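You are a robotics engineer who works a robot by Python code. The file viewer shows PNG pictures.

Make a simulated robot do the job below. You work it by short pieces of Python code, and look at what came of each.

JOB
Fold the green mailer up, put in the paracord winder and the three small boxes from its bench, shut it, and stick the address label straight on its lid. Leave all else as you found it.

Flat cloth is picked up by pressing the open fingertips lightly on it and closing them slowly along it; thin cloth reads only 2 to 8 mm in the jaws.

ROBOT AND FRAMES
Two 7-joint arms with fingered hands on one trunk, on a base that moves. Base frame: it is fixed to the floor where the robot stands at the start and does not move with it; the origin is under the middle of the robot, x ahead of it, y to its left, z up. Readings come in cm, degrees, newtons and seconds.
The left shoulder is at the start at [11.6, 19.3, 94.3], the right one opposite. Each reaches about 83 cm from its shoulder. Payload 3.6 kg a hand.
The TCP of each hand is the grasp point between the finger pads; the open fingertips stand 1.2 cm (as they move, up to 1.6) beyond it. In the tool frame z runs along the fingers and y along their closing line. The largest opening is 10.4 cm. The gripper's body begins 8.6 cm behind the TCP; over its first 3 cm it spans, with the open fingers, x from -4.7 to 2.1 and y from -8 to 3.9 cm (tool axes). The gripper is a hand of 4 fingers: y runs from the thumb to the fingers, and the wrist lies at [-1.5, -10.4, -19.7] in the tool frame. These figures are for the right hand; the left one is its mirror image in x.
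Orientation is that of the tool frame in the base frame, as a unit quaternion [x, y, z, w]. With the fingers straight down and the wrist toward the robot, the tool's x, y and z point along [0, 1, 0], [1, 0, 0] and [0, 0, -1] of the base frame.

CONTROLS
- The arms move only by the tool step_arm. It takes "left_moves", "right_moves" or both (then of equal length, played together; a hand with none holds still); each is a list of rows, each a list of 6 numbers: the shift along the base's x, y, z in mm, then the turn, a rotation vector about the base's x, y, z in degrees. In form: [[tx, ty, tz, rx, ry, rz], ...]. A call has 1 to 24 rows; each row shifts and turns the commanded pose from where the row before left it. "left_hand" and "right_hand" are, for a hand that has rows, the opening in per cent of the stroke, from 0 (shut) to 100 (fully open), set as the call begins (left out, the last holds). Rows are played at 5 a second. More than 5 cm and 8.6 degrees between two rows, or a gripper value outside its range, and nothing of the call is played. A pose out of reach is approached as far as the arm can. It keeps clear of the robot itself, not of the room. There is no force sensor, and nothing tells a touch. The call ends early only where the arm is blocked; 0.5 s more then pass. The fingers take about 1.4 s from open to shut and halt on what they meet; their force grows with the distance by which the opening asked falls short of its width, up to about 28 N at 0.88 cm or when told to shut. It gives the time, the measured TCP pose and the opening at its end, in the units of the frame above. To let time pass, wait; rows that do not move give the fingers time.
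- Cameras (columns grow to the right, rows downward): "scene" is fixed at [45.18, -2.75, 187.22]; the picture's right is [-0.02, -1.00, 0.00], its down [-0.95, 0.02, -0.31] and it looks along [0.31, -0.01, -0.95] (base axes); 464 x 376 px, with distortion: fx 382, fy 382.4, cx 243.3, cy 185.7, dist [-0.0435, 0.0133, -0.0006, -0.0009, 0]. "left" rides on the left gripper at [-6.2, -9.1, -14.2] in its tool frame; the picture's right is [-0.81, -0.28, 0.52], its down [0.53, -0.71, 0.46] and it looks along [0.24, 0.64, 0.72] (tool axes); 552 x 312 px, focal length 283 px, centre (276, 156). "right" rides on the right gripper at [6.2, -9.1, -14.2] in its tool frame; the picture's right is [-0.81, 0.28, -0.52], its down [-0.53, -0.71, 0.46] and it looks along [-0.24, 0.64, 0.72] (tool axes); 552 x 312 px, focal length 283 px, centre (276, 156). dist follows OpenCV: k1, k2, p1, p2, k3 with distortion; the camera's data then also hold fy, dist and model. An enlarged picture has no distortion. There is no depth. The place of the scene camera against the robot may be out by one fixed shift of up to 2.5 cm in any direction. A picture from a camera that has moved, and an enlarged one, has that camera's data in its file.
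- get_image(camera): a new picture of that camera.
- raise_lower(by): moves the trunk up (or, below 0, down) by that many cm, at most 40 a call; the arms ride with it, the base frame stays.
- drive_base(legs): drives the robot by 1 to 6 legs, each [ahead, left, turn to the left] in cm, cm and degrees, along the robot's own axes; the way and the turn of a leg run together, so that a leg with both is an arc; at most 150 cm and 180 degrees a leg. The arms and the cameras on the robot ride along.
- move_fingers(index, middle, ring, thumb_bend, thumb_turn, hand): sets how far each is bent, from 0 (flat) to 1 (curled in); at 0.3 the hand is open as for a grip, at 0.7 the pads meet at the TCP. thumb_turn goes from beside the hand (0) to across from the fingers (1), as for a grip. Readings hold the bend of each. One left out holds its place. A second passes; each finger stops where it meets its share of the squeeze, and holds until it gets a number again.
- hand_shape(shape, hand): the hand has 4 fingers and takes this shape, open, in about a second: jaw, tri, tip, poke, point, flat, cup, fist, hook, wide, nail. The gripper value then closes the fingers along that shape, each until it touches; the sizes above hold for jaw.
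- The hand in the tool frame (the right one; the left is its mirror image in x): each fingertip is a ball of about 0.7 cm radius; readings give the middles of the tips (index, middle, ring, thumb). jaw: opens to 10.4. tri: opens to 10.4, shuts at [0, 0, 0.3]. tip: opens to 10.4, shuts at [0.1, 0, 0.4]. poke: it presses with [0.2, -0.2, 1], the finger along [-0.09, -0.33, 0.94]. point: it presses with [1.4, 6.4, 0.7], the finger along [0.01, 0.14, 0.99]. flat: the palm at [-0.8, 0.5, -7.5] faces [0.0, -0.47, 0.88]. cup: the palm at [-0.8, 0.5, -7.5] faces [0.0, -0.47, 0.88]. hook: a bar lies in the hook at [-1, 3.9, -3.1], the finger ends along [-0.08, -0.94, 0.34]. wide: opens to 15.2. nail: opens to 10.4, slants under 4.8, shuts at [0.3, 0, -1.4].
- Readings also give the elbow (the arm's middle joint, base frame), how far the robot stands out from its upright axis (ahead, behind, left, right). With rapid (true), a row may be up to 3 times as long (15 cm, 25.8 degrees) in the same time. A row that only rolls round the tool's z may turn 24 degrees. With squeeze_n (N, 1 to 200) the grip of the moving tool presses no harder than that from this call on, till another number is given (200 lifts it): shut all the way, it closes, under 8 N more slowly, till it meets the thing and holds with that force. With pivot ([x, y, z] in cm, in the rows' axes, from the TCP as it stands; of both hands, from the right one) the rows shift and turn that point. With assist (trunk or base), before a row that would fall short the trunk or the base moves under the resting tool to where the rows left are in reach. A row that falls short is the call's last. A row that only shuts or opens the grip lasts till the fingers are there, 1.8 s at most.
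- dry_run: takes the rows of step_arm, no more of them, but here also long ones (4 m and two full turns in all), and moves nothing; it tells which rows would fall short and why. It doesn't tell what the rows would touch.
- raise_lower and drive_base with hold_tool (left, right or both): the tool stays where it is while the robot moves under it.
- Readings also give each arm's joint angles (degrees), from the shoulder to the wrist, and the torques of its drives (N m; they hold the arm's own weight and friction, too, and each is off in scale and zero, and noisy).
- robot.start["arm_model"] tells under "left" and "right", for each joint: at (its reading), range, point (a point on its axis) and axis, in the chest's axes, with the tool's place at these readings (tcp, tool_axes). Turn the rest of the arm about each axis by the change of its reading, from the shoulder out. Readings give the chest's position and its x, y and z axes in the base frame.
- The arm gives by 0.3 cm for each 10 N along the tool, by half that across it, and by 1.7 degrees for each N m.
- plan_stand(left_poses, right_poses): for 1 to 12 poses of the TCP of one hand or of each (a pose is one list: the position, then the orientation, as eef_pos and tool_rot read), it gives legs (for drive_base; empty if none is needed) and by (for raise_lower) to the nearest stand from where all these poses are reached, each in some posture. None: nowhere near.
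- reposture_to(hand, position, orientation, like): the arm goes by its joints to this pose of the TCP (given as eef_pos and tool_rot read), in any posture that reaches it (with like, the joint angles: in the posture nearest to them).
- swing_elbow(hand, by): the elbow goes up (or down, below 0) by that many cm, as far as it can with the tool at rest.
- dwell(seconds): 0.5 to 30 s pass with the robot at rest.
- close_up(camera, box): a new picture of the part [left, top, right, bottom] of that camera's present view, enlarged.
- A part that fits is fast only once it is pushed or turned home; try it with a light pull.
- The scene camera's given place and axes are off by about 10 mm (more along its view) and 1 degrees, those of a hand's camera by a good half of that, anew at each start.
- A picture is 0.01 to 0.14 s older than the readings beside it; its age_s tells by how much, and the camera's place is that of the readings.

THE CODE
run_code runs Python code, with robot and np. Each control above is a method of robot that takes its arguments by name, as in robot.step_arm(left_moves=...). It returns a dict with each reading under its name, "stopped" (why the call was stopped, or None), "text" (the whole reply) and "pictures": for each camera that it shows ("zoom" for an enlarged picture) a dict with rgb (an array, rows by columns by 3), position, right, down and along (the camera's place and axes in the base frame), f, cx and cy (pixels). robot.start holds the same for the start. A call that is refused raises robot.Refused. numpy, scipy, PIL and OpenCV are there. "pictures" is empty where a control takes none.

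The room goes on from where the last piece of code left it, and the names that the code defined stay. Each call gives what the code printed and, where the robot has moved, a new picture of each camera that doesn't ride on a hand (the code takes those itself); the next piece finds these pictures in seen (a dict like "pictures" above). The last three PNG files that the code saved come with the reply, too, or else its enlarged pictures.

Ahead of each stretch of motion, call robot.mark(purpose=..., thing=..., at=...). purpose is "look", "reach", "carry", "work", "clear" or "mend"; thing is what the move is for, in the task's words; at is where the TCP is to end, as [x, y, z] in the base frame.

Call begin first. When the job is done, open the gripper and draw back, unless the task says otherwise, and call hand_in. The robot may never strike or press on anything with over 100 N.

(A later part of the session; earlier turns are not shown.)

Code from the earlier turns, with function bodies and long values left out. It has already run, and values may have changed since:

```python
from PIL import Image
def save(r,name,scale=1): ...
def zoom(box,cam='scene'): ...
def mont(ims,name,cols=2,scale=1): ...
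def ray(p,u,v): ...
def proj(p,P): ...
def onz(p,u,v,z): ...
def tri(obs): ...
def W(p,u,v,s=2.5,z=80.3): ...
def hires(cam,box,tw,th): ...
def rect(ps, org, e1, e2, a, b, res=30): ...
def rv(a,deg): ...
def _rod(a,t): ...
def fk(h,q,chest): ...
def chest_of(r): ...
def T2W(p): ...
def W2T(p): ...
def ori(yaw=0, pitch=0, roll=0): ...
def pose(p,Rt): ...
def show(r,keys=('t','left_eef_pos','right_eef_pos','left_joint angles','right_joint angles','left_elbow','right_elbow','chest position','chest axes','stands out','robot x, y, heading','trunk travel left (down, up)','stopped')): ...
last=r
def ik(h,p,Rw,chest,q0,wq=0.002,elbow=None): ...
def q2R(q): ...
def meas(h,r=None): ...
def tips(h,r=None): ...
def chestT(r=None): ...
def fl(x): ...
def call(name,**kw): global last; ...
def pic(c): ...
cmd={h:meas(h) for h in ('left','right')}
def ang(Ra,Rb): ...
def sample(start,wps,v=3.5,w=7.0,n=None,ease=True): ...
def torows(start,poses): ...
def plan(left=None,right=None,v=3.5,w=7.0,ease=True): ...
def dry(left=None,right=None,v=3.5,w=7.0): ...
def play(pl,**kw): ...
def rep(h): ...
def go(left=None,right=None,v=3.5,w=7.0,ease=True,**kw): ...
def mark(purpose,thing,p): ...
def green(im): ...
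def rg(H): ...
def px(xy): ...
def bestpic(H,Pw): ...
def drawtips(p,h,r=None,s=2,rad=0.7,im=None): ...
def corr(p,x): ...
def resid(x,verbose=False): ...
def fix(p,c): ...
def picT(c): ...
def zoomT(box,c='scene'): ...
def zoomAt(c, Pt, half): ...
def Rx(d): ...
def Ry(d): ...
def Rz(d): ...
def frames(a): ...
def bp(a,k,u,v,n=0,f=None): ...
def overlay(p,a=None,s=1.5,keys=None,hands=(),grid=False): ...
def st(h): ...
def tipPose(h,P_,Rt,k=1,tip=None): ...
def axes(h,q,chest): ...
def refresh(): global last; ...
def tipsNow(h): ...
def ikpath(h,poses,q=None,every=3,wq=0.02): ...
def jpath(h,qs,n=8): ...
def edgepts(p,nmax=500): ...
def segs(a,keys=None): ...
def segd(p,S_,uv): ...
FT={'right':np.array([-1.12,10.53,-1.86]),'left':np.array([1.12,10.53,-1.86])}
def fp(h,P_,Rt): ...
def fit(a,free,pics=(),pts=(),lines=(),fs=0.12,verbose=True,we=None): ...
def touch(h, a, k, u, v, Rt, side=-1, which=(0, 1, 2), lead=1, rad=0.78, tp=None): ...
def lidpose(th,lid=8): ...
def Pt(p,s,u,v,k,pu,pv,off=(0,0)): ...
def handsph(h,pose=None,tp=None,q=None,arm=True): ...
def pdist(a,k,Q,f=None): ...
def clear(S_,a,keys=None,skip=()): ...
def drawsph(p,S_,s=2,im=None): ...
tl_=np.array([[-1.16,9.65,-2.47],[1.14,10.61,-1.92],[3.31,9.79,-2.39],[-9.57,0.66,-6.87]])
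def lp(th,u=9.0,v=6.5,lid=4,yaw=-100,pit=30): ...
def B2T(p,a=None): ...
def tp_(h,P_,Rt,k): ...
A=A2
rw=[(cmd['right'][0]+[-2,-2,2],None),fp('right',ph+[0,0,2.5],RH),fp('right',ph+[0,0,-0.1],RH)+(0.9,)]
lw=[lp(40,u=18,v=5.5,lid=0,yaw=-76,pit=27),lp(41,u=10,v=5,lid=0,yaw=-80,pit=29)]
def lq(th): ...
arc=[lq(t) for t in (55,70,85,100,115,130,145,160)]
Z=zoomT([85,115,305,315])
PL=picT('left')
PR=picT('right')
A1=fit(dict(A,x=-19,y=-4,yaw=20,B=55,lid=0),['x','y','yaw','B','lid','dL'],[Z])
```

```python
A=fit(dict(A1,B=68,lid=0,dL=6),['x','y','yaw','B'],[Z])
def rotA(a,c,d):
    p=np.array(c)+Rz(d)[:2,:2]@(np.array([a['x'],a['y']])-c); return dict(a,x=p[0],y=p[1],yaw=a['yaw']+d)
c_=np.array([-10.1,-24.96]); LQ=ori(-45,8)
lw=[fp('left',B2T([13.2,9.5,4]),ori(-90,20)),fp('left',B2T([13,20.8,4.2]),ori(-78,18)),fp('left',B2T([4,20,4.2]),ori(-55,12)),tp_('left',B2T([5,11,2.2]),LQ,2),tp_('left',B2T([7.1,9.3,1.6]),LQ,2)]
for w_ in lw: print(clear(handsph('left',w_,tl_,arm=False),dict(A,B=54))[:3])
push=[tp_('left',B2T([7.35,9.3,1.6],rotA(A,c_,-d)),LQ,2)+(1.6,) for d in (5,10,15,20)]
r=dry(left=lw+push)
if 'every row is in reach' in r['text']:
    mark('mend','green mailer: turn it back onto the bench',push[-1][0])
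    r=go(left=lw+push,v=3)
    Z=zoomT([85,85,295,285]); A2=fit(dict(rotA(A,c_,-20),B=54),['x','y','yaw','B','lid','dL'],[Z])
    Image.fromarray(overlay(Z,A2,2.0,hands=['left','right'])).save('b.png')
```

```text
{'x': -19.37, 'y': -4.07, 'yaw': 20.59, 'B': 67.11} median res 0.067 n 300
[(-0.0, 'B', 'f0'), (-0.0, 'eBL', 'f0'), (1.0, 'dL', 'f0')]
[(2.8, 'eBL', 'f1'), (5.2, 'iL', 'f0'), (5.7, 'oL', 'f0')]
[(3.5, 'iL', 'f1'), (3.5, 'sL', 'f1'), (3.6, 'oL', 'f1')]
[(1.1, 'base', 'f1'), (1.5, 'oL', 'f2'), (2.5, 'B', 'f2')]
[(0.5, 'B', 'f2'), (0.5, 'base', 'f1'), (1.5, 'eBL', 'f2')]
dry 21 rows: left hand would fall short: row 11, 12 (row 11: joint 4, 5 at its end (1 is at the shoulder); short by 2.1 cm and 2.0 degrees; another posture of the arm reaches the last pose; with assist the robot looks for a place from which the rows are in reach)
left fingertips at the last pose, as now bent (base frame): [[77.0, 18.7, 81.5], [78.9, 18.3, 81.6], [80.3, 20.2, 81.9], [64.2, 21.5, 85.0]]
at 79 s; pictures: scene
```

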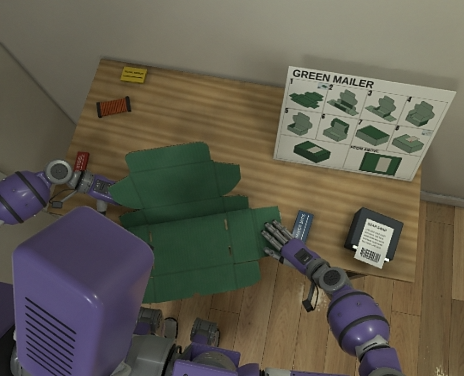

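```python
def trypath(h,wps,v=3.5,show=False):
    ps=sample(cmd[h],wps,v); q=np.array(last[h+'_joint angles'],float); cT=chestT(); Q=[]; E=[]
    for p,R_ in ps:
        q,e,a=ik(h,p,R_,cT,q,wq=0.02); Q.append(q);E.append(max(e,a/2))
    Q=np.array(Q); print(h,'n',len(ps),'maxerr',round(max(E),1),'at',int(np.argmax(E)),'maxstep',np.abs(np.diff(np.vstack([last[h+'_joint angles'],Q]),axis=0)).max(0).round(),'min',Q.min(0).round(),'max',Q.max(0).round(),'end',Q[-1].round())
    return Q
def mkl(y2,y3,y4,p2=14):
    lw=[fp('left',B2T([13.2,9.5,4]),ori(-90,20)),fp('left',B2T([13,20.8,4.2]),ori(-84,18)),fp('left',B2T([4.5,19.5,3.6]),ori(y2,p2)),tp_('left',B2T([5,11,2.2]),ori(y3,10),2),tp_('left',B2T([7.1,9.3,1.6]),ori(y3,8),2)]
    return lw+[tp_('left',B2T([7.35,9.3,1.6],rotA(A,c_,-d)),ori(y3+(y4-y3)*d/20,8),2)+(1.6,) for d in (5,10,15,20)]
for ys in ((-80,-62,-70),(-75,-58,-65)):
    lw=mkl(*ys); trypath('left',lw); r=dry(left=lw); print([clear(handsph('left',w_[:2],tl_,arm=False),dict(A,B=54),['B','eBL','dL','lid'])[:2] for w_ in lw[2:5]])
```

```text
left n 20 maxerr 0.4 at 9 maxstep [ 6.  8.  7.  9. 45. 11. 47.] min [  34.   59.  -63.   92.   50.  -59. -104.] max [ 67.  91. -51. 136. 142. -16.  -4.] end [ 58.  59. -51. 109.  87. -45. -42.]
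dry 20 rows: every row is in reach
left fingertips at the last pose, as now bent (base frame): [[76.7, 20.2, 81.5], [78.2, 19.1, 81.6], [80.3, 20.2, 81.9], [66.2, 28.2, 85.0]]
[[(2.6, 'eBL', 'f2'), (8.4, 'B', 'f2')], [(2.5, 'B', 'f2'), (2.6, 'eBL', 'f2')], [(0.5, 'B', 'f2'), (1.2, 'eBL', 'f2')]]
left n 20 maxerr 0.6 at 9 maxstep [11. 10. 11. 10. 58. 14. 60.] min [  22.   58.  -64.   92.   38.  -59. -106.] max [ 67.  94. -41. 139. 146. -12.   6.] end [ 52.  58. -47. 113.  78. -44. -32.]
dry 20 rows: every row is in reach
left fingertips at the last pose, as now bent (base frame): [[76.7, 19.9, 81.5], [78.3, 19.0, 81.5], [80.3, 20.2, 81.8], [65.6, 27.0, 85.0]]
[[(2.7, 'eBL', 'f2'), (8.6, 'B', 'f2')], [(2.5, 'B', 'f2'), (2.6, 'eBL', 'f2')], [(0.5, 'B', 'f2'), (1.3, 'eBL', 'f2')]]
at 79 s; pictures: scene
```

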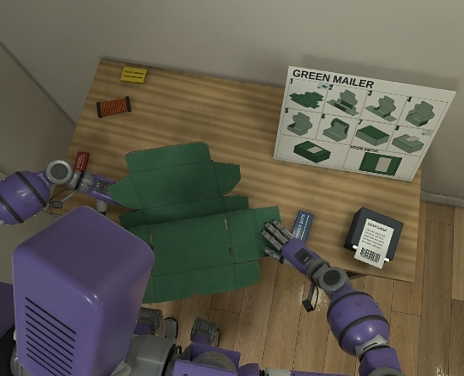

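```python
lw=mkl(-82,-64,-72)
r=dry(left=lw,v=3)
if 'every row is in reach' in r['text']:
    mark('mend','green mailer: turn it back onto the bench',lw[-1][0])
    r=go(left=lw,v=3)
    Z=zoomT([85,85,295,285]); A2=fit(dict(rotA(A,c_,-20),B=54),['x','y','yaw','B','lid','dL'],[Z])
    Image.fromarray(overlay(Z,A2,2.0,hands=['left','right'])).save('b.png')
```

```text
dry 22 rows: every row is in reach
left fingertips at the last pose, as now bent (base frame): [[76.7, 20.4, 81.5], [78.2, 19.2, 81.6], [80.3, 20.2, 81.9], [66.6, 28.7, 85.0]]
left t 83.7 at [-10.49  15.13  -2.01] err [-0.04  0.03  0.12] rot err [-0.3 -0.3 -0.2] w 11.65 q [62.7, 60.2, -57.1, 107.3, 91.8, -43.8, -46.1]
{'x': -13.15, 'y': -2.18, 'yaw': 4.31, 'B': 17.59, 'lid': 12.17, 'dL': 17.29} median res 0.059 n 300
at 84 s; pictures: scene, b.png
```

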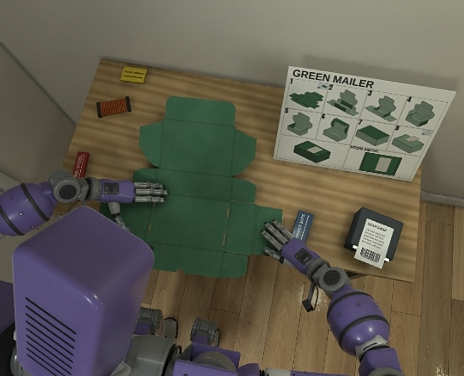

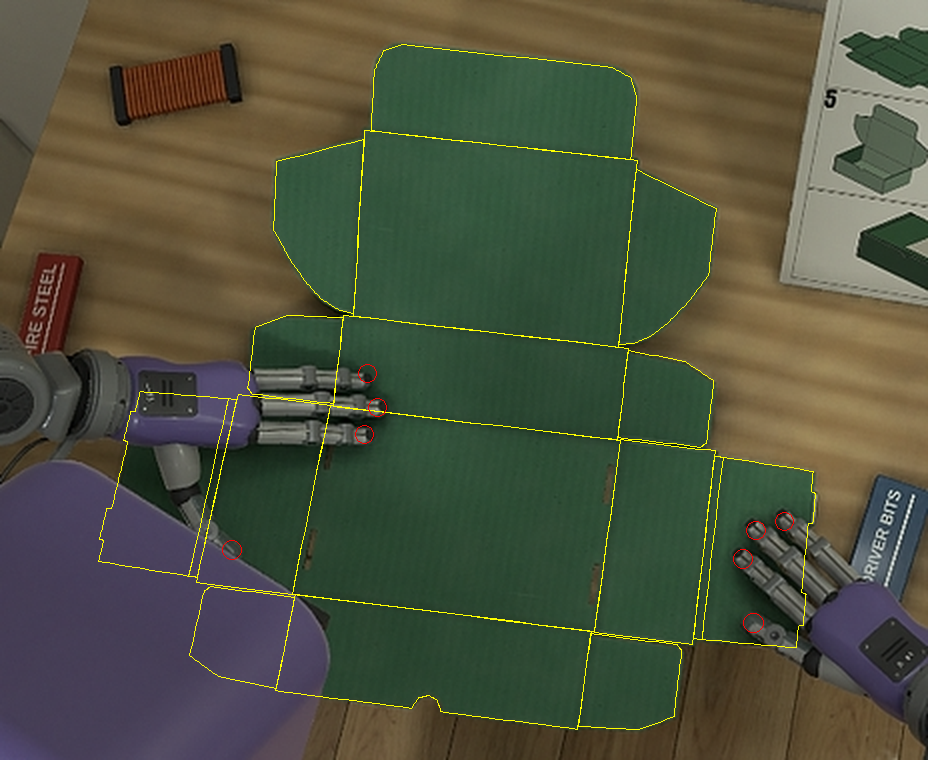

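```python
A=dict(A2,B=45,lid=0,dL=6)
RH=ori(42,15)
ph=B2T([0.3,1.0,0])
rw=[(cmd['right'][0]+[0,0,2.5],None),fp('right',B2T([0,-10,3]),ori(46,12)),fp('right',ph+[0,0,2.0],RH),fp('right',ph+[0,0,-0.3],RH)+(0.9,)]
lw=[(cmd['left'][0]+[-4,1,1.5],None),fp('left',B2T([4.5,20,5]),ori(-76,16)),fp('left',B2T([14,21,5.5]),ori(-74,22))]
trypath('right',rw);trypath('left',lw); r=dry(lw,rw)
if 'every row is in reach' in r['text']:
    mark('reach','green mailer: hold the base, get behind the lid',rw[-1][0])
    r=go(lw,rw); st('right')
    Z=zoomT([85,85,295,285]); PL=picT('left'); A2=fit(dict(A,B=40),['x','y','yaw','B','lid','dL'],[Z,PL])
    mont([overlay(PL,A2,1.5,hands=['left']),overlay(Z,A2,1.8,hands=['left','right'])],'a.png')
```

```text
right n 12 maxerr 0.6 at 3 maxstep [18.  7. 16.  6. 48.  8. 49.] min [  70.   60. -133.  111.  -16.  -45.  -76.] max [122.  92. -99. 138. 132.  -8.  72.] end [ 70.  60. -99. 133. -16. -43.  72.]
left n 9 maxerr 0.0 at 2 maxstep [ 5.  6.  4.  9. 13.  5. 14.] min [ 49.  58. -57.  72.  91. -66. -91.] max [ 62.  75. -43. 116. 130. -40. -44.] end [ 62.  58. -43.  72. 128. -66. -91.]
dry 12 rows: every row is in reach
left fingertips at the last pose, as now bent (base frame): [[84.3, 32.7, 85.9], [86.6, 31.8, 85.9], [88.1, 33.1, 85.2], [75.2, 42.2, 86.7]]
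right fingertips at the last pose, as now bent (base frame): [[68.3, 15.3, 80.1], [70.4, 13.9, 79.8], [70.7, 11.6, 80.0], [63.2, 15.6, 81.2]]
left t 87.3 at [-4.52 28.43 -0.22] err [-0.17  0.2  -0.05] rot err [ 0.2  0.2 -0.4] w 11.65 q [62.4, 58.4, -44.6, 71.3, 128.6, -66.0, -91.7]
right t 87.3 at [-20.95  -6.59  -4.69] err [-0.07  0.22  0.13] rot err [ 0.7 -1.2  0. ] w 0.01 q [66.8, 59.6, -96.5, 133.3, -18.4, -42.6, 71.3]
right bend [0.0, 0.0, 0.0, 0.7, 0.0] tips [[1.18, 9.82, -2.68], [-1.09, 10.88, -2.27], [-3.33, 9.93, -2.61], [3.91, 5.68, -4.58]] tq [3.1, 6.09, 3.4, 2.67, 0.44, -0.21, 0.08] 
 tipsT [[-15.32, 0.1, 0.65], [-12.96, -0.82, 0.57], [-12.21, -3.16, 0.64], [-20.5, -0.88, 1.29]]
{'x': -13.17, 'y': -2.33, 'yaw': 4.16, 'B': 32.36, 'lid': 5.94, 'dL': 4.95} median res 0.053 n 574
at 87 s; pictures: scene, a.png
```

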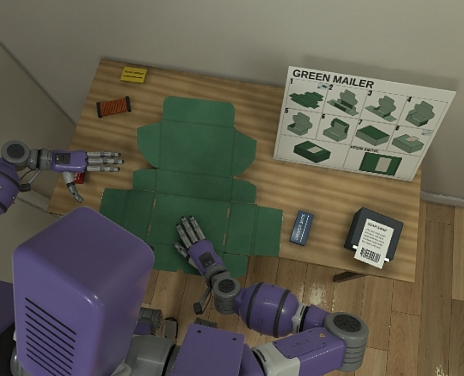

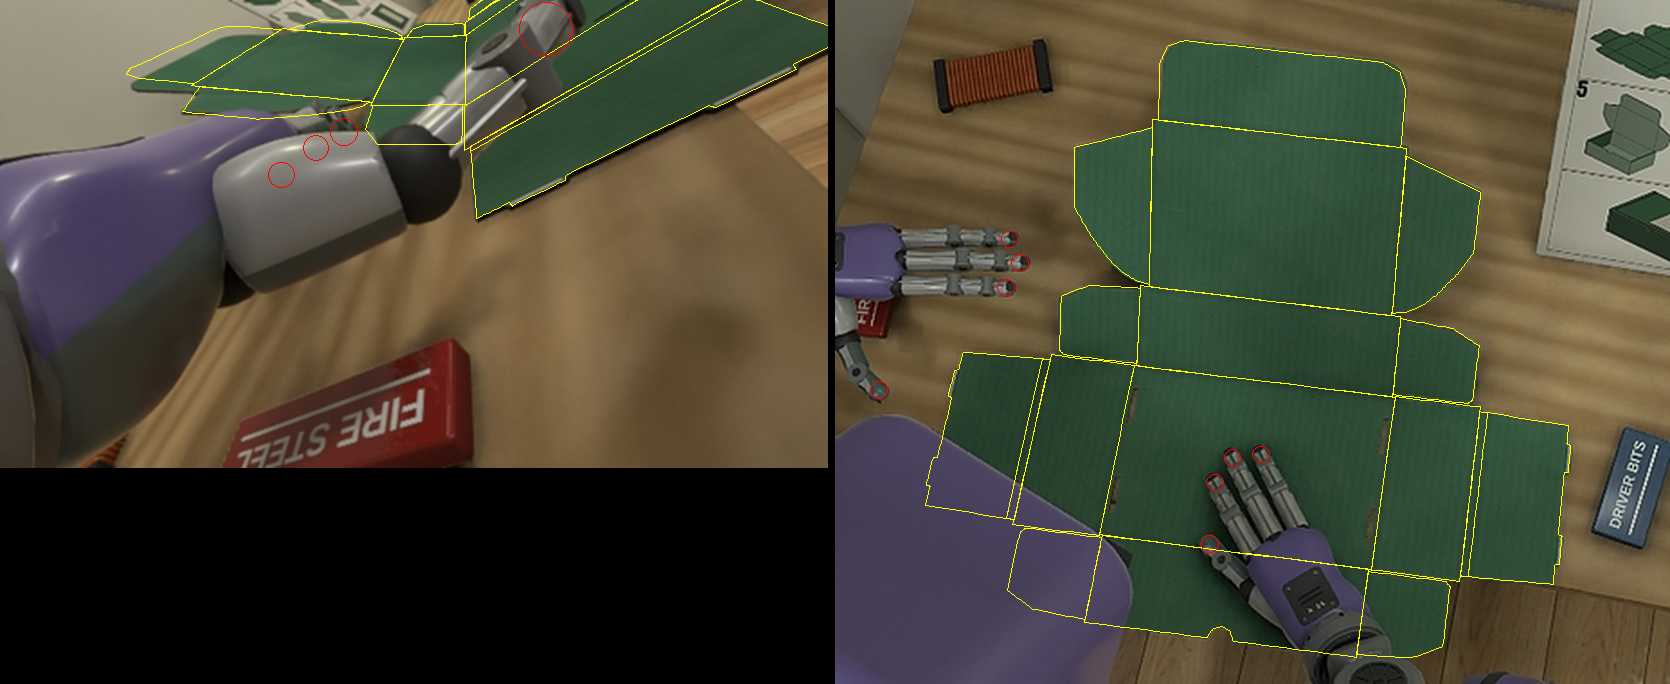

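```python
A=dict(A2,B=36,lid=0)
def lq(th):
    return lp(th,u=8.8,v=np.interp(th,[40,110,140,160,175],[5,4.5,2,-0.5,-1.5]),lid=np.interp(th,[40,130,160,175],[1,4,3,2]),yaw=A['yaw']+np.interp(th,[35,50,70,90,175],[-78,-83,-91,-96,-93]),pit=np.interp(th,[35,50,130,150,175],[25,31,27,20,12]))
lw=[lp(27,u=18,v=5,lid=0,yaw=-73,pit=23),lp(28,u=9.5,v=5,lid=0,yaw=-74,pit=24)]
for w_ in lw: print((w_[0]+w_[1]@FT['left']).round(1),'cam',(w_[0]+w_[1]@[-6.2,-9.1,-14.2]).round(1),clear(handsph('left',w_,tl_,arm=False),A)[:3])
for th in (135,140,145): print(th,clear(handsph('right'),dict(A,B=th,lid=4),['B','lid','tuck','dR','eBR'])[:2])
arc=[lq(t) for t in (40,55,70,85,100,115,128,140)]
r=dry(left=lw+arc,v=2.6)
if 'every row is in reach' in r['text']:
    mark('work','green mailer: crease the back wall right over',arc[-1][0])
    r=go(left=lw,right=[(cmd['right'][0]+[0,0,-0.3],None)],v=3); st('right')
    r=go(left=arc,v=2.6); st('left')
    Z=zoomT([85,125,295,305]); PL=picT('left')
    A1=fit(dict(A,B=138,lid=4),['x','y','yaw'],[Z,PL])
    mont([overlay(PL,A1,1.5,hands=['left']),overlay(picT('right'),A1,1.5,hands=['left','right']),overlay(Z,A1,1.8,hands=['left','right'])],'a.png')
```

```text
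[ 4.7 17.1  3.7] cam [-9.  36.8  7.4] [(3.6, 'iL', 'thumb'), (3.7, 'dL', 'f0'), (4.0, 'eBL', 'f0')]
[5.3 8.6 3.9] cam [-8.1 28.6  7.1] [(0.3, 'dL', 'f0'), (1.2, 'lid', 'f0'), (2.2, 'eBL', 'f0')]
135 [(3.5, 'B', 'f2'), (3.8, 'lid', 'f2')]
140 [(3.0, 'B', 'f2'), (3.2, 'lid', 'f2')]
145 [(2.4, 'dR', 'palm'), (2.4, 'lid', 'palm')]
dry 15 rows: every row is in reach
left fingertips at the last pose, as now bent (base frame): [[70.5, 22.9, 87.7], [72.4, 21.4, 87.8], [74.8, 21.8, 87.8], [64.5, 34.6, 88.3]]
left t 89.0 at [ 1.86 17.09 -2.14] err [ 0.11  0.3  -0.02] rot err [ 0.4  0.2 -0.1] w 11.65 q [70.0, 41.9, -49.5, 64.7, 119.9, -59.1, -85.5]
right t 89.0 at [-20.72  -6.54  -4.46] err [0.16 0.27 0.66] rot err [ 1.2 -2.   0.4] w 0.01 q [66.1, 59.7, -96.1, 132.8, -19.9, -41.6, 72.1]
right bend [0.0, 0.0, 0.0, 0.7, 0.0] tips [[1.2, 9.76, -2.62], [-1.05, 10.61, -2.14], [-3.3, 9.82, -2.38], [3.91, 5.68, -4.58]] tq [1.97, 6.95, 1.12, 1.06, 1.08, -1.2, 0.09] 
 tipsT [[-15.24, 0.13, 0.93], [-13.02, -0.89, 0.75], [-12.12, -3.11, 0.76], [-20.38, -0.87, 1.57]]
left t 91.5 at [-13.41  15.78   1.61] err [-0.01  0.26  0.13] rot err [-0.2 -0.3 -0. ] w 11.77 q [57.4, 61.4, -48.7, 100.0, 124.1, -57.8, -84.3]
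left bend [0.0, 0.0, 0.0, 0.39, 0.1] tips [[-1.31, 10.38, -3.51], [1.08, 10.57, -2.0], [3.32, 9.76, -2.45], [-9.57, 0.66, -6.87]] tq [6.72, 10.3, 8.48, 3.3, 0.62, -0.4, -0.1] 
 tipsT [[-14.78, 7.68, 8.98], [-12.38, 6.9, 7.69], [-10.14, 7.82, 7.79], [-23.01, 17.95, 8.12]]
{'x': -13.17, 'y': -2.27, 'yaw': 3.91} median res 0.078 n 600
at 92 s; pictures: scene, a.png
```

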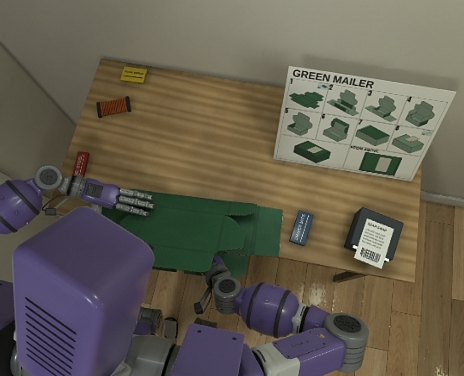

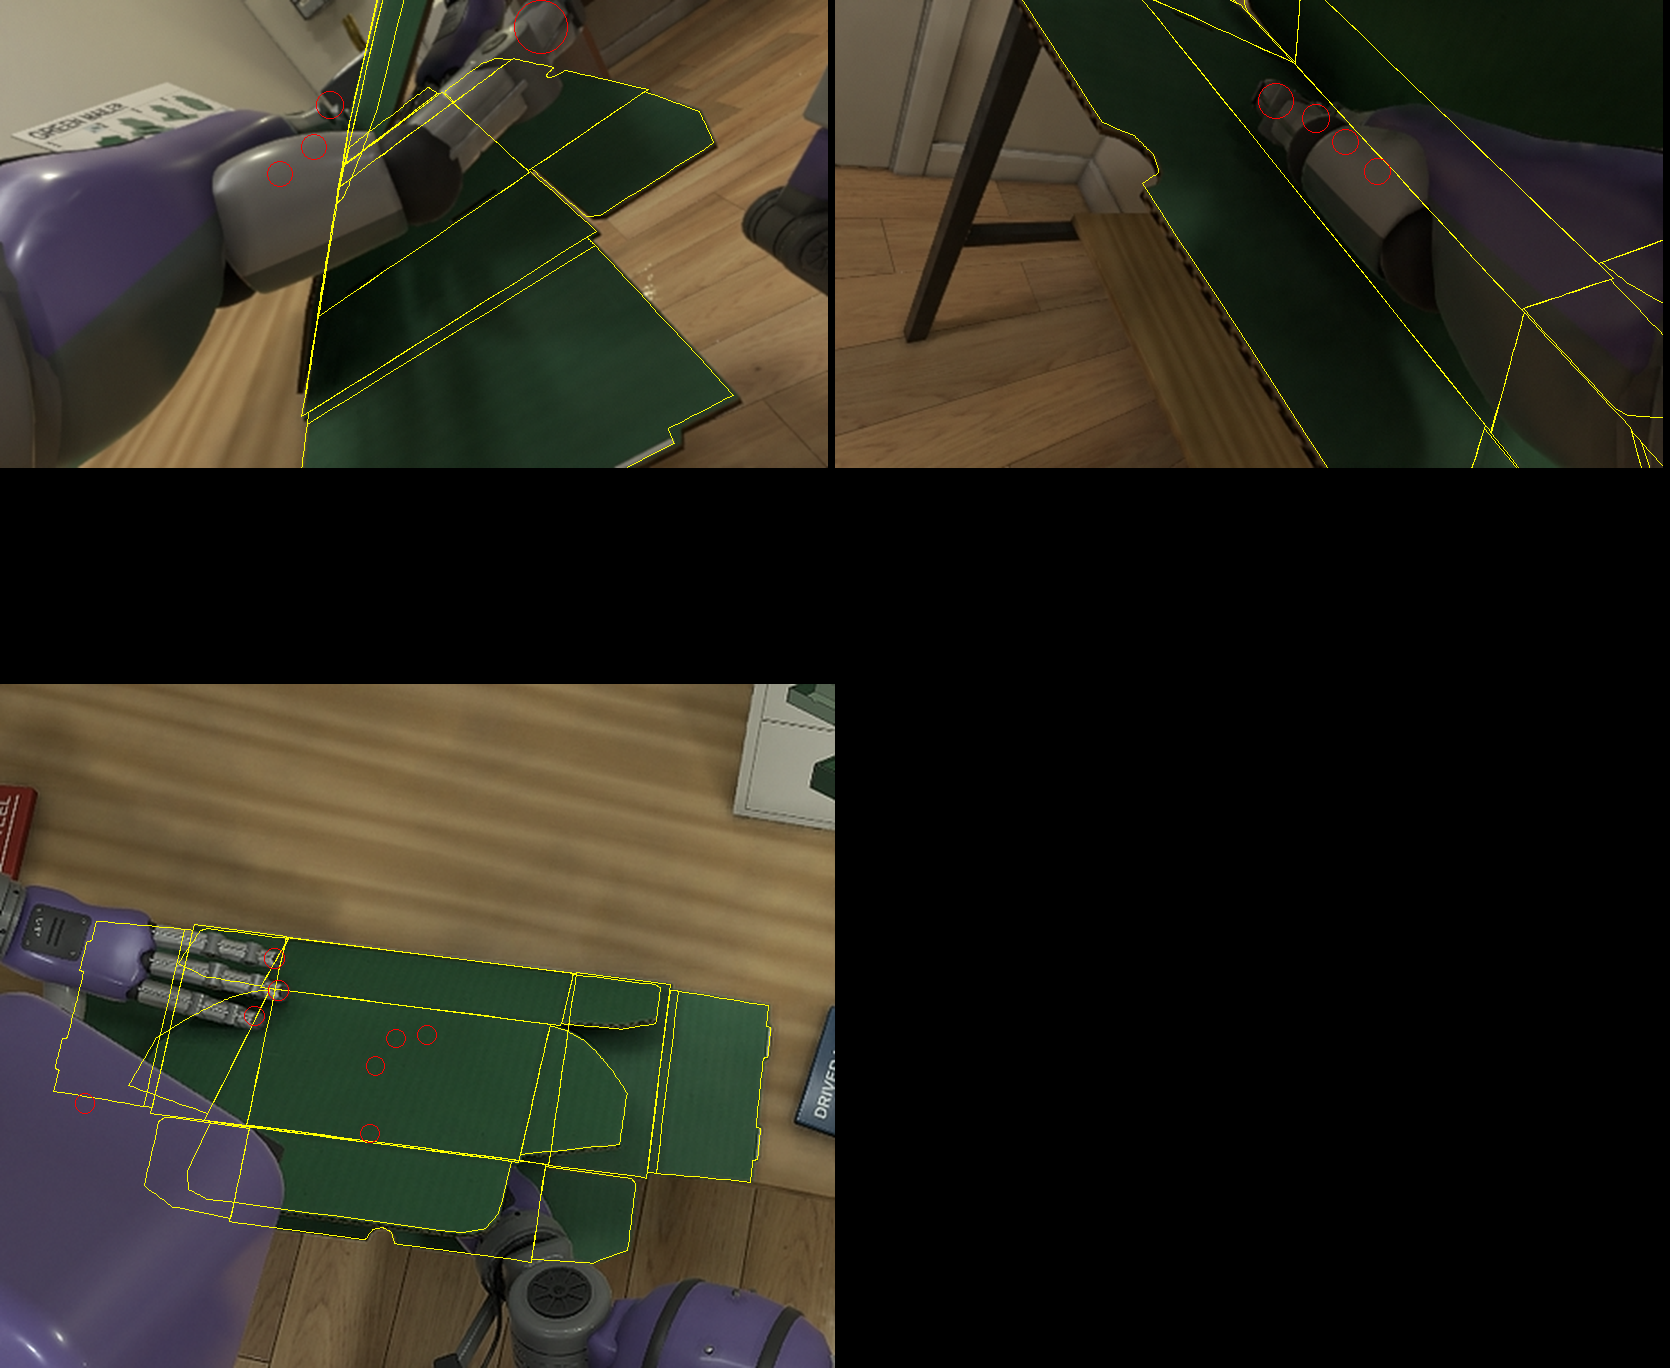

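```python
A.update(x=-13.17,y=-2.27,yaw=3.95)
RU=ori(52,42)
rw=[(cmd['right'][0]+[0,0,1.9],None),fp('right',[-22,-8,1.8],ori(56,24)),fp('right',[-31.5,-8,1.8],ori(66,36)),fp('right',[-31.5,-6,-2.6],ori(58,42)),fp('right',[-24.5,-2,-2.0],RU)]
trypath('right',rw); 
ps=sample(cmd['right'],rw)
print([clear(handsph('right',p_,arm=False),dict(A,B=149,lid=4))[0] for p_ in ps])
r=dry(right=rw)
```

```text
right n 11 maxerr 0.3 at 3 maxstep [ 8.  8.  9.  8. 37. 11. 32.] min [  44.   58. -108.  108. -132.  -48.   69.] max [ 69.  82. -91. 136. -13. -16. 157.] end [  44.   58.  -99.  110. -111.  -42.  138.]
[(-0.6, 'lid', 'palm'), (0.9, 'base', 'f1'), (1.1, 'base', 'f2'), (1.2, 'F', 'f2'), (1.2, 'F', 'f2'), (1.3, 'F', 'f2'), (1.8, 'F', 'f2'), (2.7, 'F', 'f2'), (1.8, 'F', 'f1'), (1.1, 'F', 'f1'), (0.9, 'F', 'f1')]
dry 11 rows: every row is in reach
right fingertips at the last pose, as now bent (base frame): [[56.6, 16.6, 78.3], [58.8, 15.6, 78.3], [59.5, 13.2, 77.9], [51.4, 16.0, 76.9]]
at 92 s; pictures: scene
```

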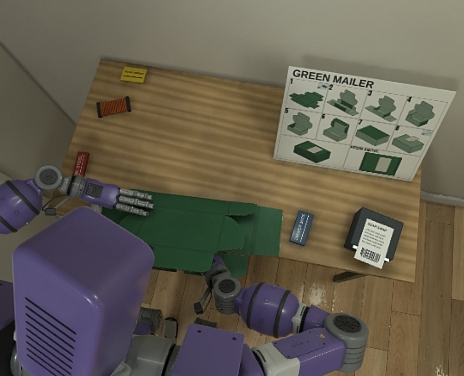

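```python
mark('work','green mailer: crease the back wall right over',lq(174)[0])
r=go(left=[lq(150)],v=1.2)
rw[0]=(cmd['right'][0]+[-2,-1.6,1.7],None)
mark('clear','green mailer, base',rw[-1][0])
r=go(right=rw,v=3); st('left')
Z=zoomT([85,125,295,305]); PL=picT('left')
A1=fit(dict(A,B=148,lid=4),['x','y','yaw'],[Z,PL])
mont([overlay(PL,A1,1.5,hands=['left']),overlay(Z,A1,1.8,hands=['left','right'])],'a.png')
```

```text
left t 92.8 at [-13.52  16.15   0.37] err [0.12 0.24 0.37] rot err [-1.1  0.2  0.3] w 11.54 q [57.8, 61.3, -50.0, 100.2, 121.0, -57.0, -82.3]
right t 96.3 at [-29.15  -6.3  -10.56] err [ 0.29  0.2  -0.13] rot err [ 0.1  0.2 -0. ] w 0.01 q [35.1, 58.2, -86.7, 109.3, -116.7, -37.4, 141.3]
left bend [0.0, 0.0, 0.0, 0.39, 0.1] tips [[-1.49, 9.63, -2.52], [1.08, 10.57, -2.0], [3.32, 9.76, -2.45], [-9.57, 0.66, -6.87]] tq [7.36, 10.31, 8.89, 3.9, 0.8, 0.17, 0.04] 
 tipsT [[-15.18, 7.97, 5.63], [-12.61, 6.91, 5.46], [-10.37, 7.82, 5.61], [-23.26, 17.88, 6.64]]
{'x': -13.15, 'y': -2.14, 'yaw': 3.93} median res 1.011 n 594
at 97 s; pictures: scene, a.png
```

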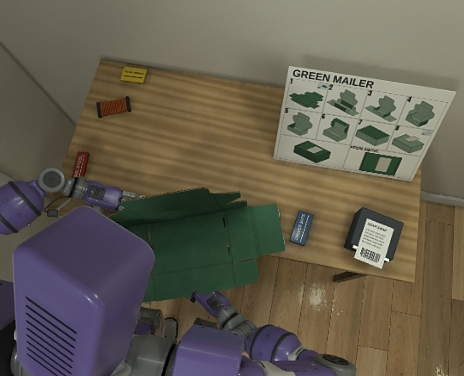

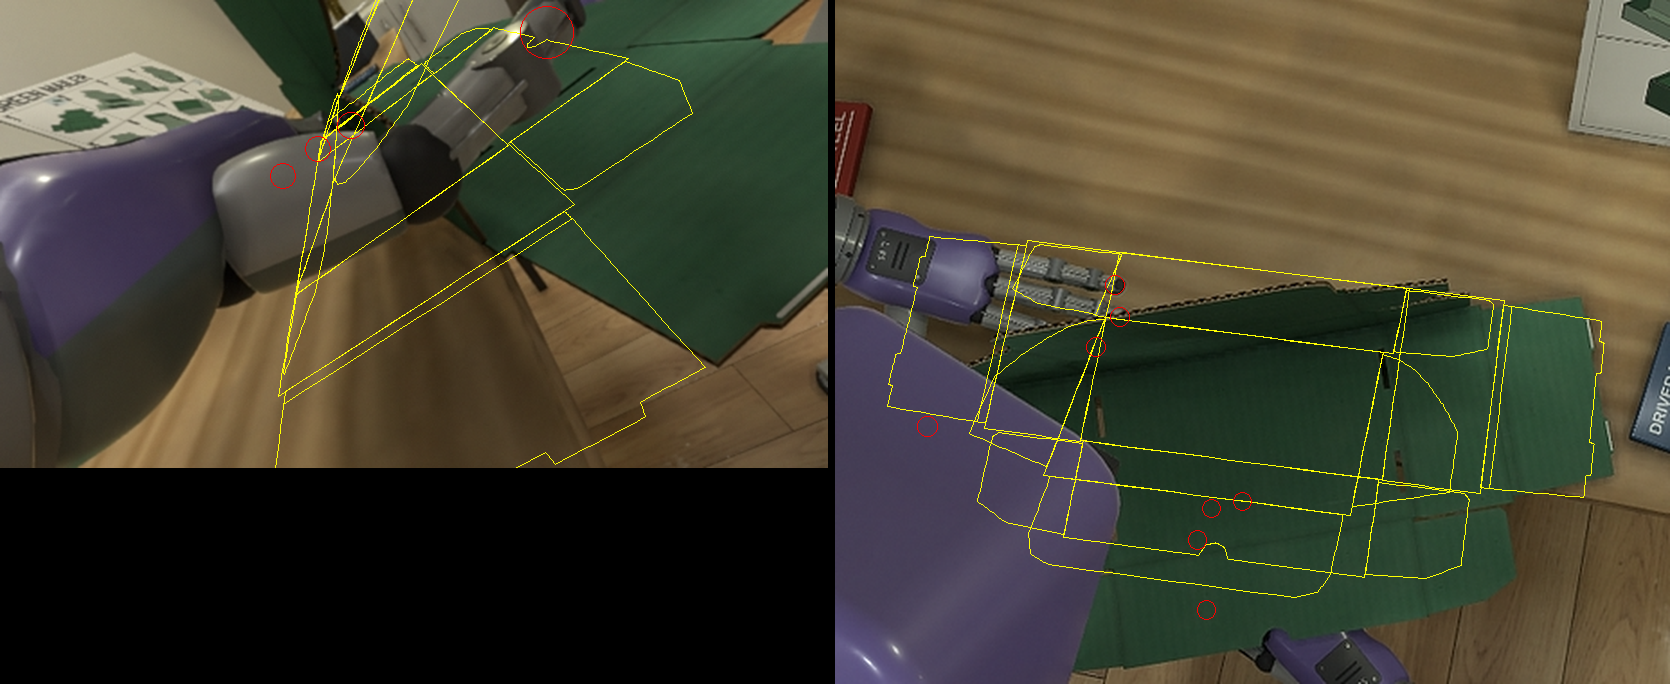

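```python
Z=zoomT([85,135,305,325]); PL=picT('left'); PR=picT('right')
A1=fit(dict(A,x=-19.5,y=-4,yaw=22,B=85,lid=0,pitch=-6,z=0),['x','y','z','yaw','pitch','roll','B'],[Z,PL])
mont([overlay(PL,A1,1.6,hands=['left']),overlay(PR,A1,1.6,hands=['right'])],'a.png')
Image.fromarray(overlay(Z,A1,2.4,hands=['left','right'])).save('b.png')
save(Z,'c.png',2.4)
print(tipsNow('left'),tipsNow('right'))
```

```text
{'x': -19.08, 'y': -3.61, 'z': -0.08, 'yaw': 20.78, 'pitch': -5.5, 'roll': -1.78, 'B': 88.0} median res 0.036 n 595
[[-14.83   7.77   5.9 ]
 [-12.68   6.82   5.5 ]
 [-10.5    7.61   5.6 ]
 [-23.42  17.85   6.7 ]] [[-26.85  -1.34  -2.4 ]
 [-24.48  -1.84  -2.1 ]
 [-23.4   -3.96  -2.9 ]
 [-31.79  -3.05  -3.3 ]]
at 97 s; pictures: scene, a.png, b.png, c.png
```

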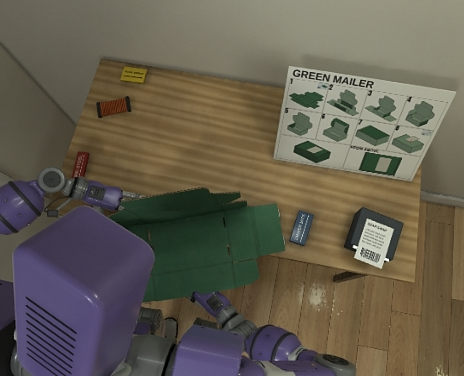

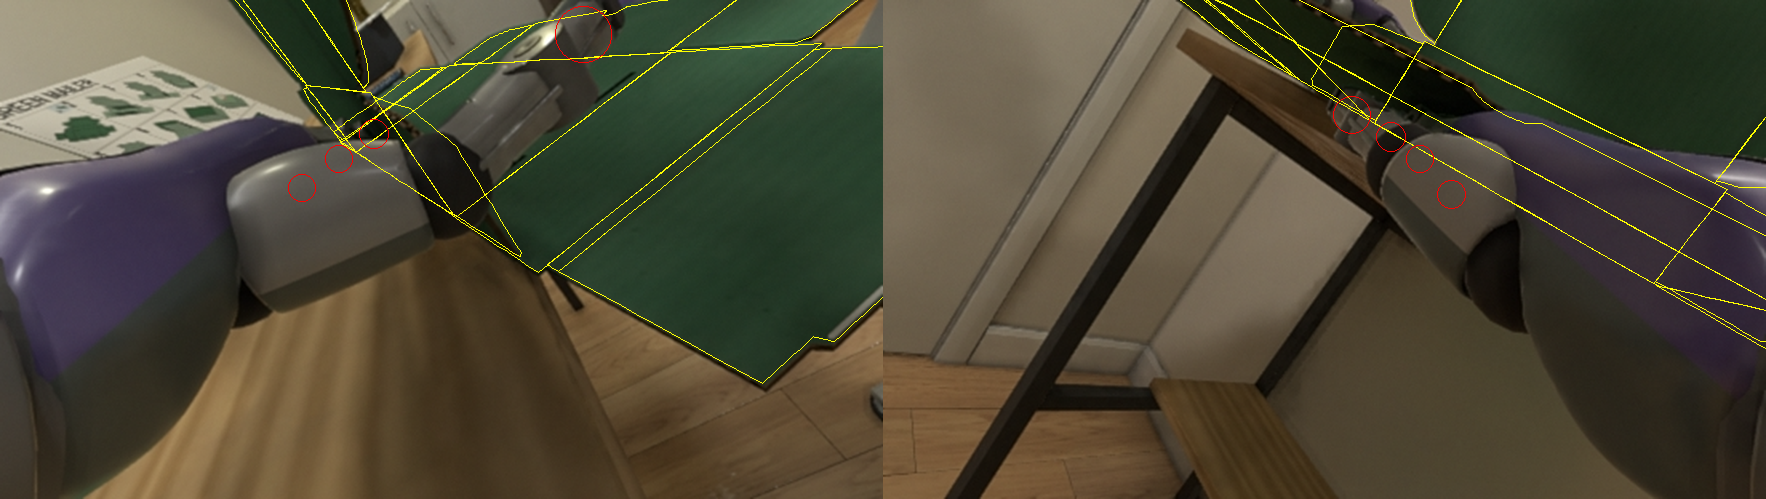

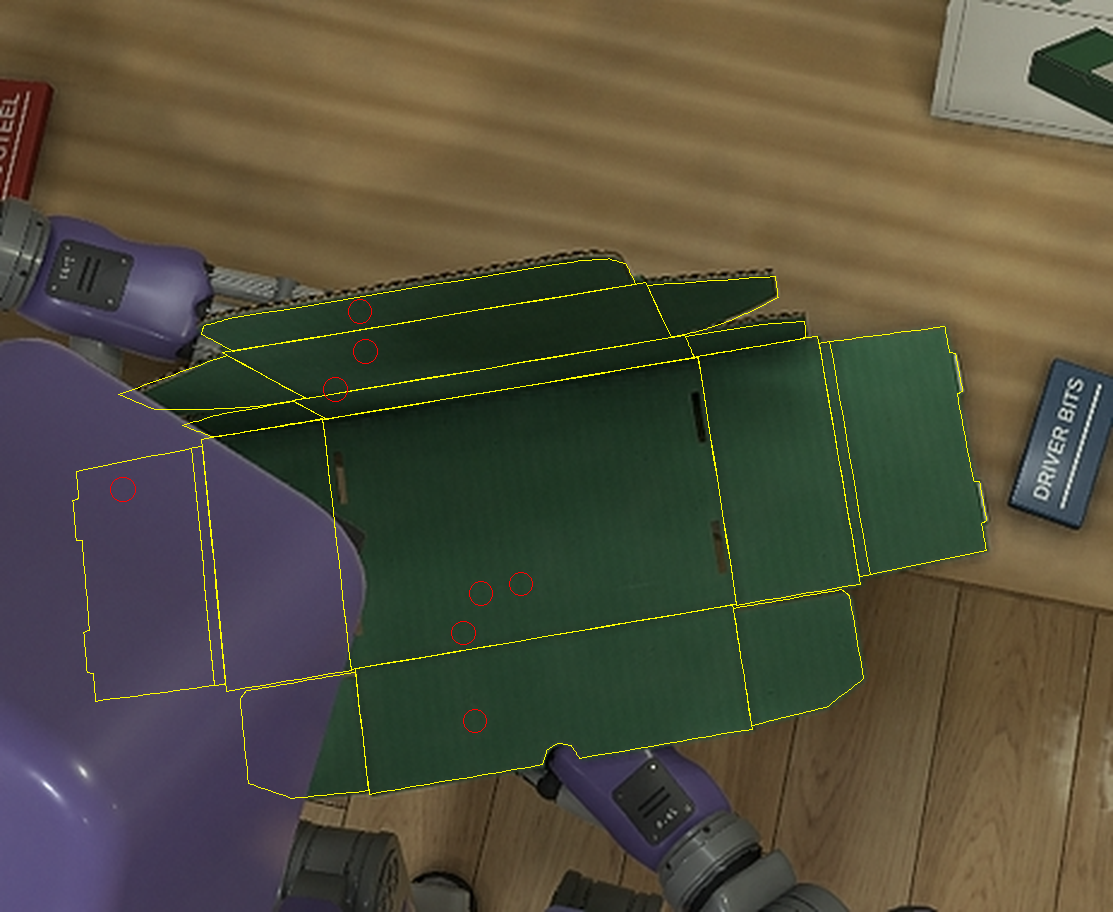

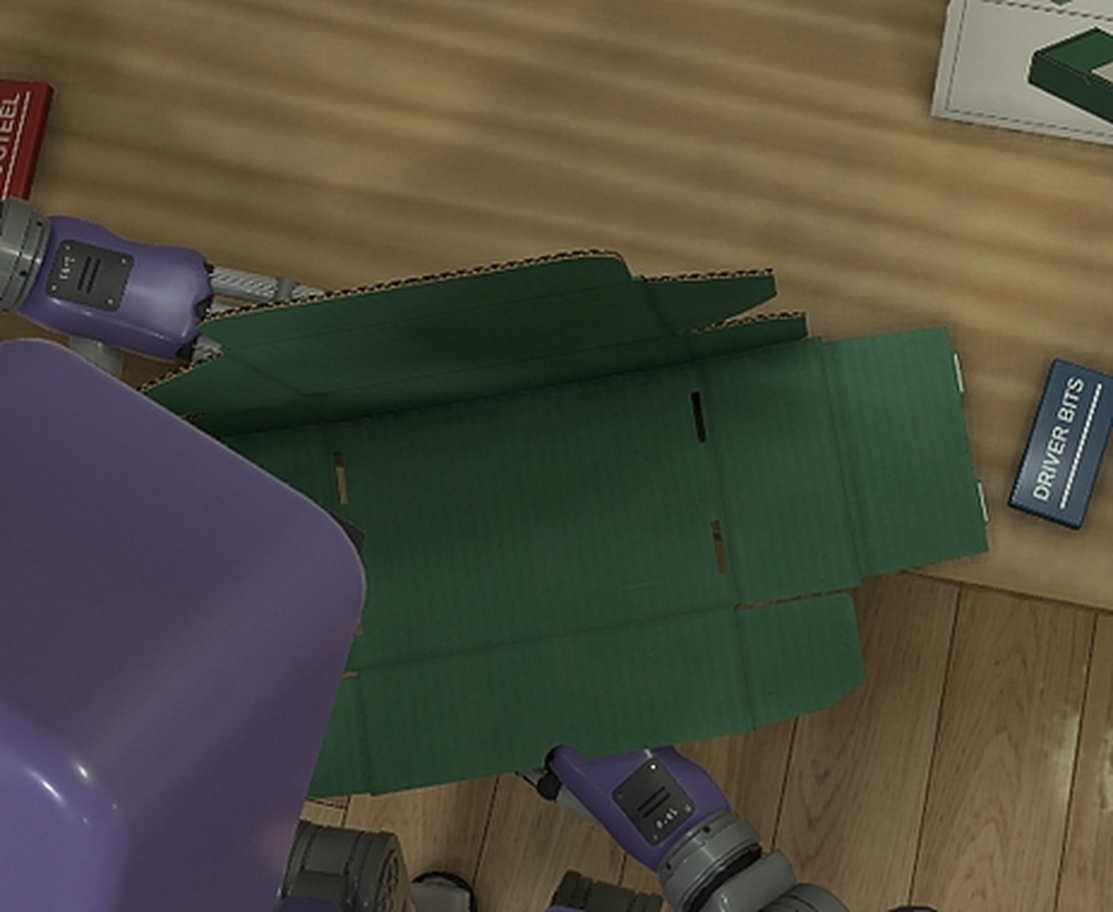

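```python
A=dict(A1,pitch=0,roll=0,z=0.04,B=66)
lw=[fp('left',B2T([13.2,9.2,5]),ori(-86,20))+(1.2,),fp('left',B2T([13.5,20.8,5]),ori(-82,18))+(2.5,)]
print([clear(handsph('left',w_[:2],tl_,arm=False),A)[:2] for w_ in lw])
r=dry(left=lw)
mark('mend','green mailer: let it settle',lw[-1][0])
r=go(left=lw)
Z=zoomT([85,115,305,315]); PL=picT('left'); PR=picT('right')
A1=fit(A,['x','y','yaw','pitch','B'],[Z,PL])
mont([overlay(PL,A1,1.6,hands=['left']),overlay(Z,A1,1.9,hands=['left','right'])],'a.png')
```

```text
[[(0.7, 'B', 'f0'), (0.7, 'eBL', 'f0')], [(3.8, 'eBL', 'f0'), (6.2, 'iL', 'f0')]]
dry 9 rows: every row is in reach
left fingertips at the last pose, as now bent (base frame): [[72.0, 36.5, 85.8], [74.0, 35.4, 85.4], [76.3, 36.1, 85.6], [64.2, 47.2, 87.0]]
left t 99.8 at [-16.41  29.94  -0.12] err [-0.14  0.12 -0.1 ] rot err [ 0.1 -0.4 -0.4] w 11.62 q [44.3, 78.4, -43.0, 94.7, 138.2, -58.5, -101.2]
{'x': -19.2, 'y': -3.65, 'yaw': 21.37, 'pitch': -1.26, 'B': 61.79} median res 0.086 n 452
at 100 s; pictures: scene, a.png
```

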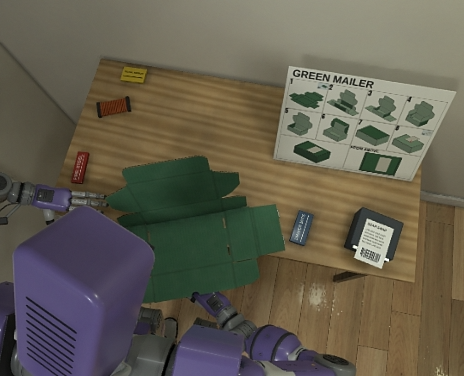

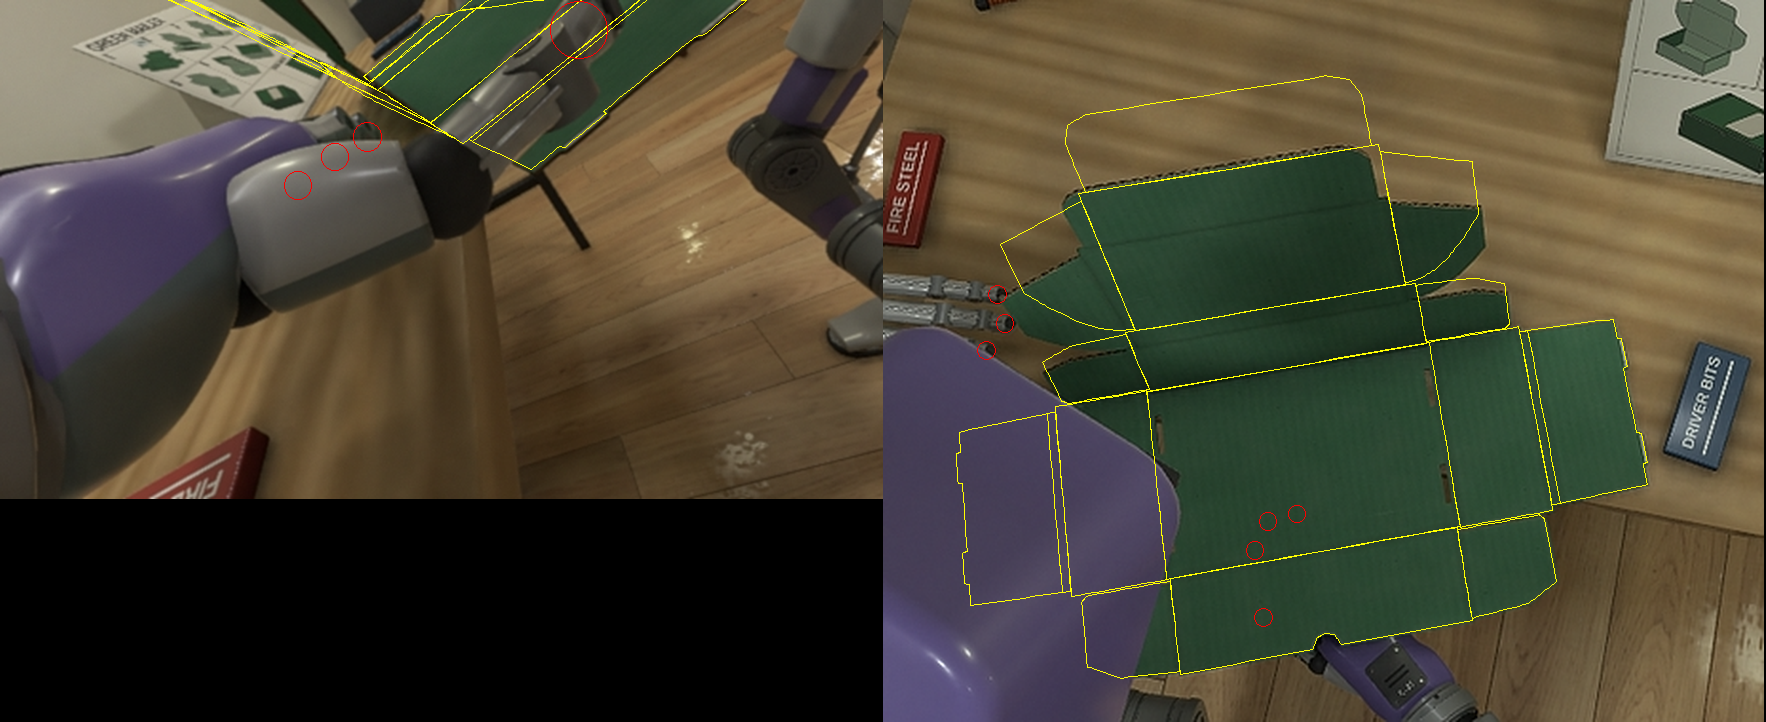

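```python
A=fit(dict(A1,B=76,pitch=0),['x','y','yaw','B','lid'],[Z,PL])
def mkl2(y2,y3):
    return [fp('left',B2T([4.3,20,4]),ori(y2,15)),tp_('left',B2T([4.5,11,2.0]),ori(y3,10),2),tp_('left',B2T([6.7,9.3,1.55]),ori(y3,8),2)]
lw=mkl2(-80,-62); c0=B2T([6.7,9.3,1.55])
lw+=[tp_('left',c0+[9,0.5,0],ori(-70,8),2)+(1.5,)]
print([clear(handsph('left',w_[:2],tl_,arm=False),A)[:3] for w_ in lw[:3]]); trypath('left',lw); r=dry(left=lw,v=3)
Image.fromarray(overlay(Z,A,1.9,hands=['left','right'])).save('a.png')
```

```text
{'x': -19.21, 'y': -3.65, 'yaw': 21.38, 'B': 76.35, 'lid': 0.51} median res 0.058 n 452
[[(2.2, 'eBL', 'f2'), (3.3, 'iL', 'f1'), (3.3, 'sL', 'f1')], [(0.9, 'base', 'f1'), (1.3, 'oL', 'f2'), (2.6, 'B', 'f2')], [(0.4, 'B', 'f2'), (0.4, 'base', 'f1'), (0.9, 'eBL', 'f2')]]
left n 15 maxerr 0.5 at 5 maxstep [ 9. 10. 12.  8. 45. 12. 46.] min [  21.   61.  -51.   99.   51.  -54. -109.] max [ 46.  93. -38. 137. 147. -14.  -8.] end [ 46.  61. -41. 115.  84. -47. -41.]
dry 16 rows: every row is in reach
left fingertips at the last pose, as now bent (base frame): [[73.1, 21.2, 81.8], [75.5, 20.5, 81.5], [77.6, 21.6, 81.8], [63.6, 29.6, 85.0]]
at 100 s; pictures: scene, a.png
```

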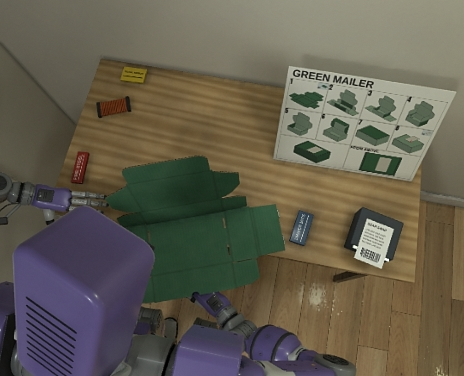

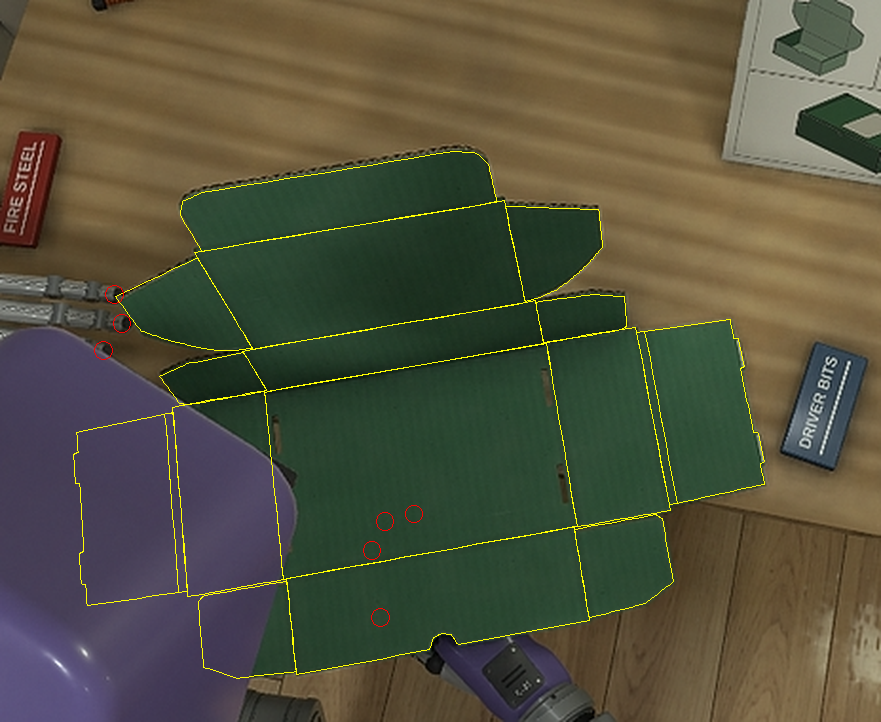

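```python
mark('mend','green mailer: push it back onto the bench',lw[-1][0])
r=go(left=lw,v=3)
Z=zoomT([85,95,305,305]); PL=picT('left')
A1=fit(dict(A,x=-14,y=-2,yaw=3,B=70),['x','y','yaw','B'],[Z])
mont([overlay(PL,A1,1.6,hands=['left']),overlay(Z,A1,1.9,hands=['left','right'])],'a.png')
```

```text
left t 103.6 at [-13.68  15.76  -2.16] err [-0.    0.15  0.02] rot err [-0.1  0.3 -0.2] w 11.62 q [50.3, 62.7, -46.7, 114.3, 85.8, -43.9, -41.4]
{'x': -14.45, 'y': -1.35, 'yaw': 2.27, 'B': 68.13} median res 0.06 n 300
at 104 s; pictures: scene, a.png
```

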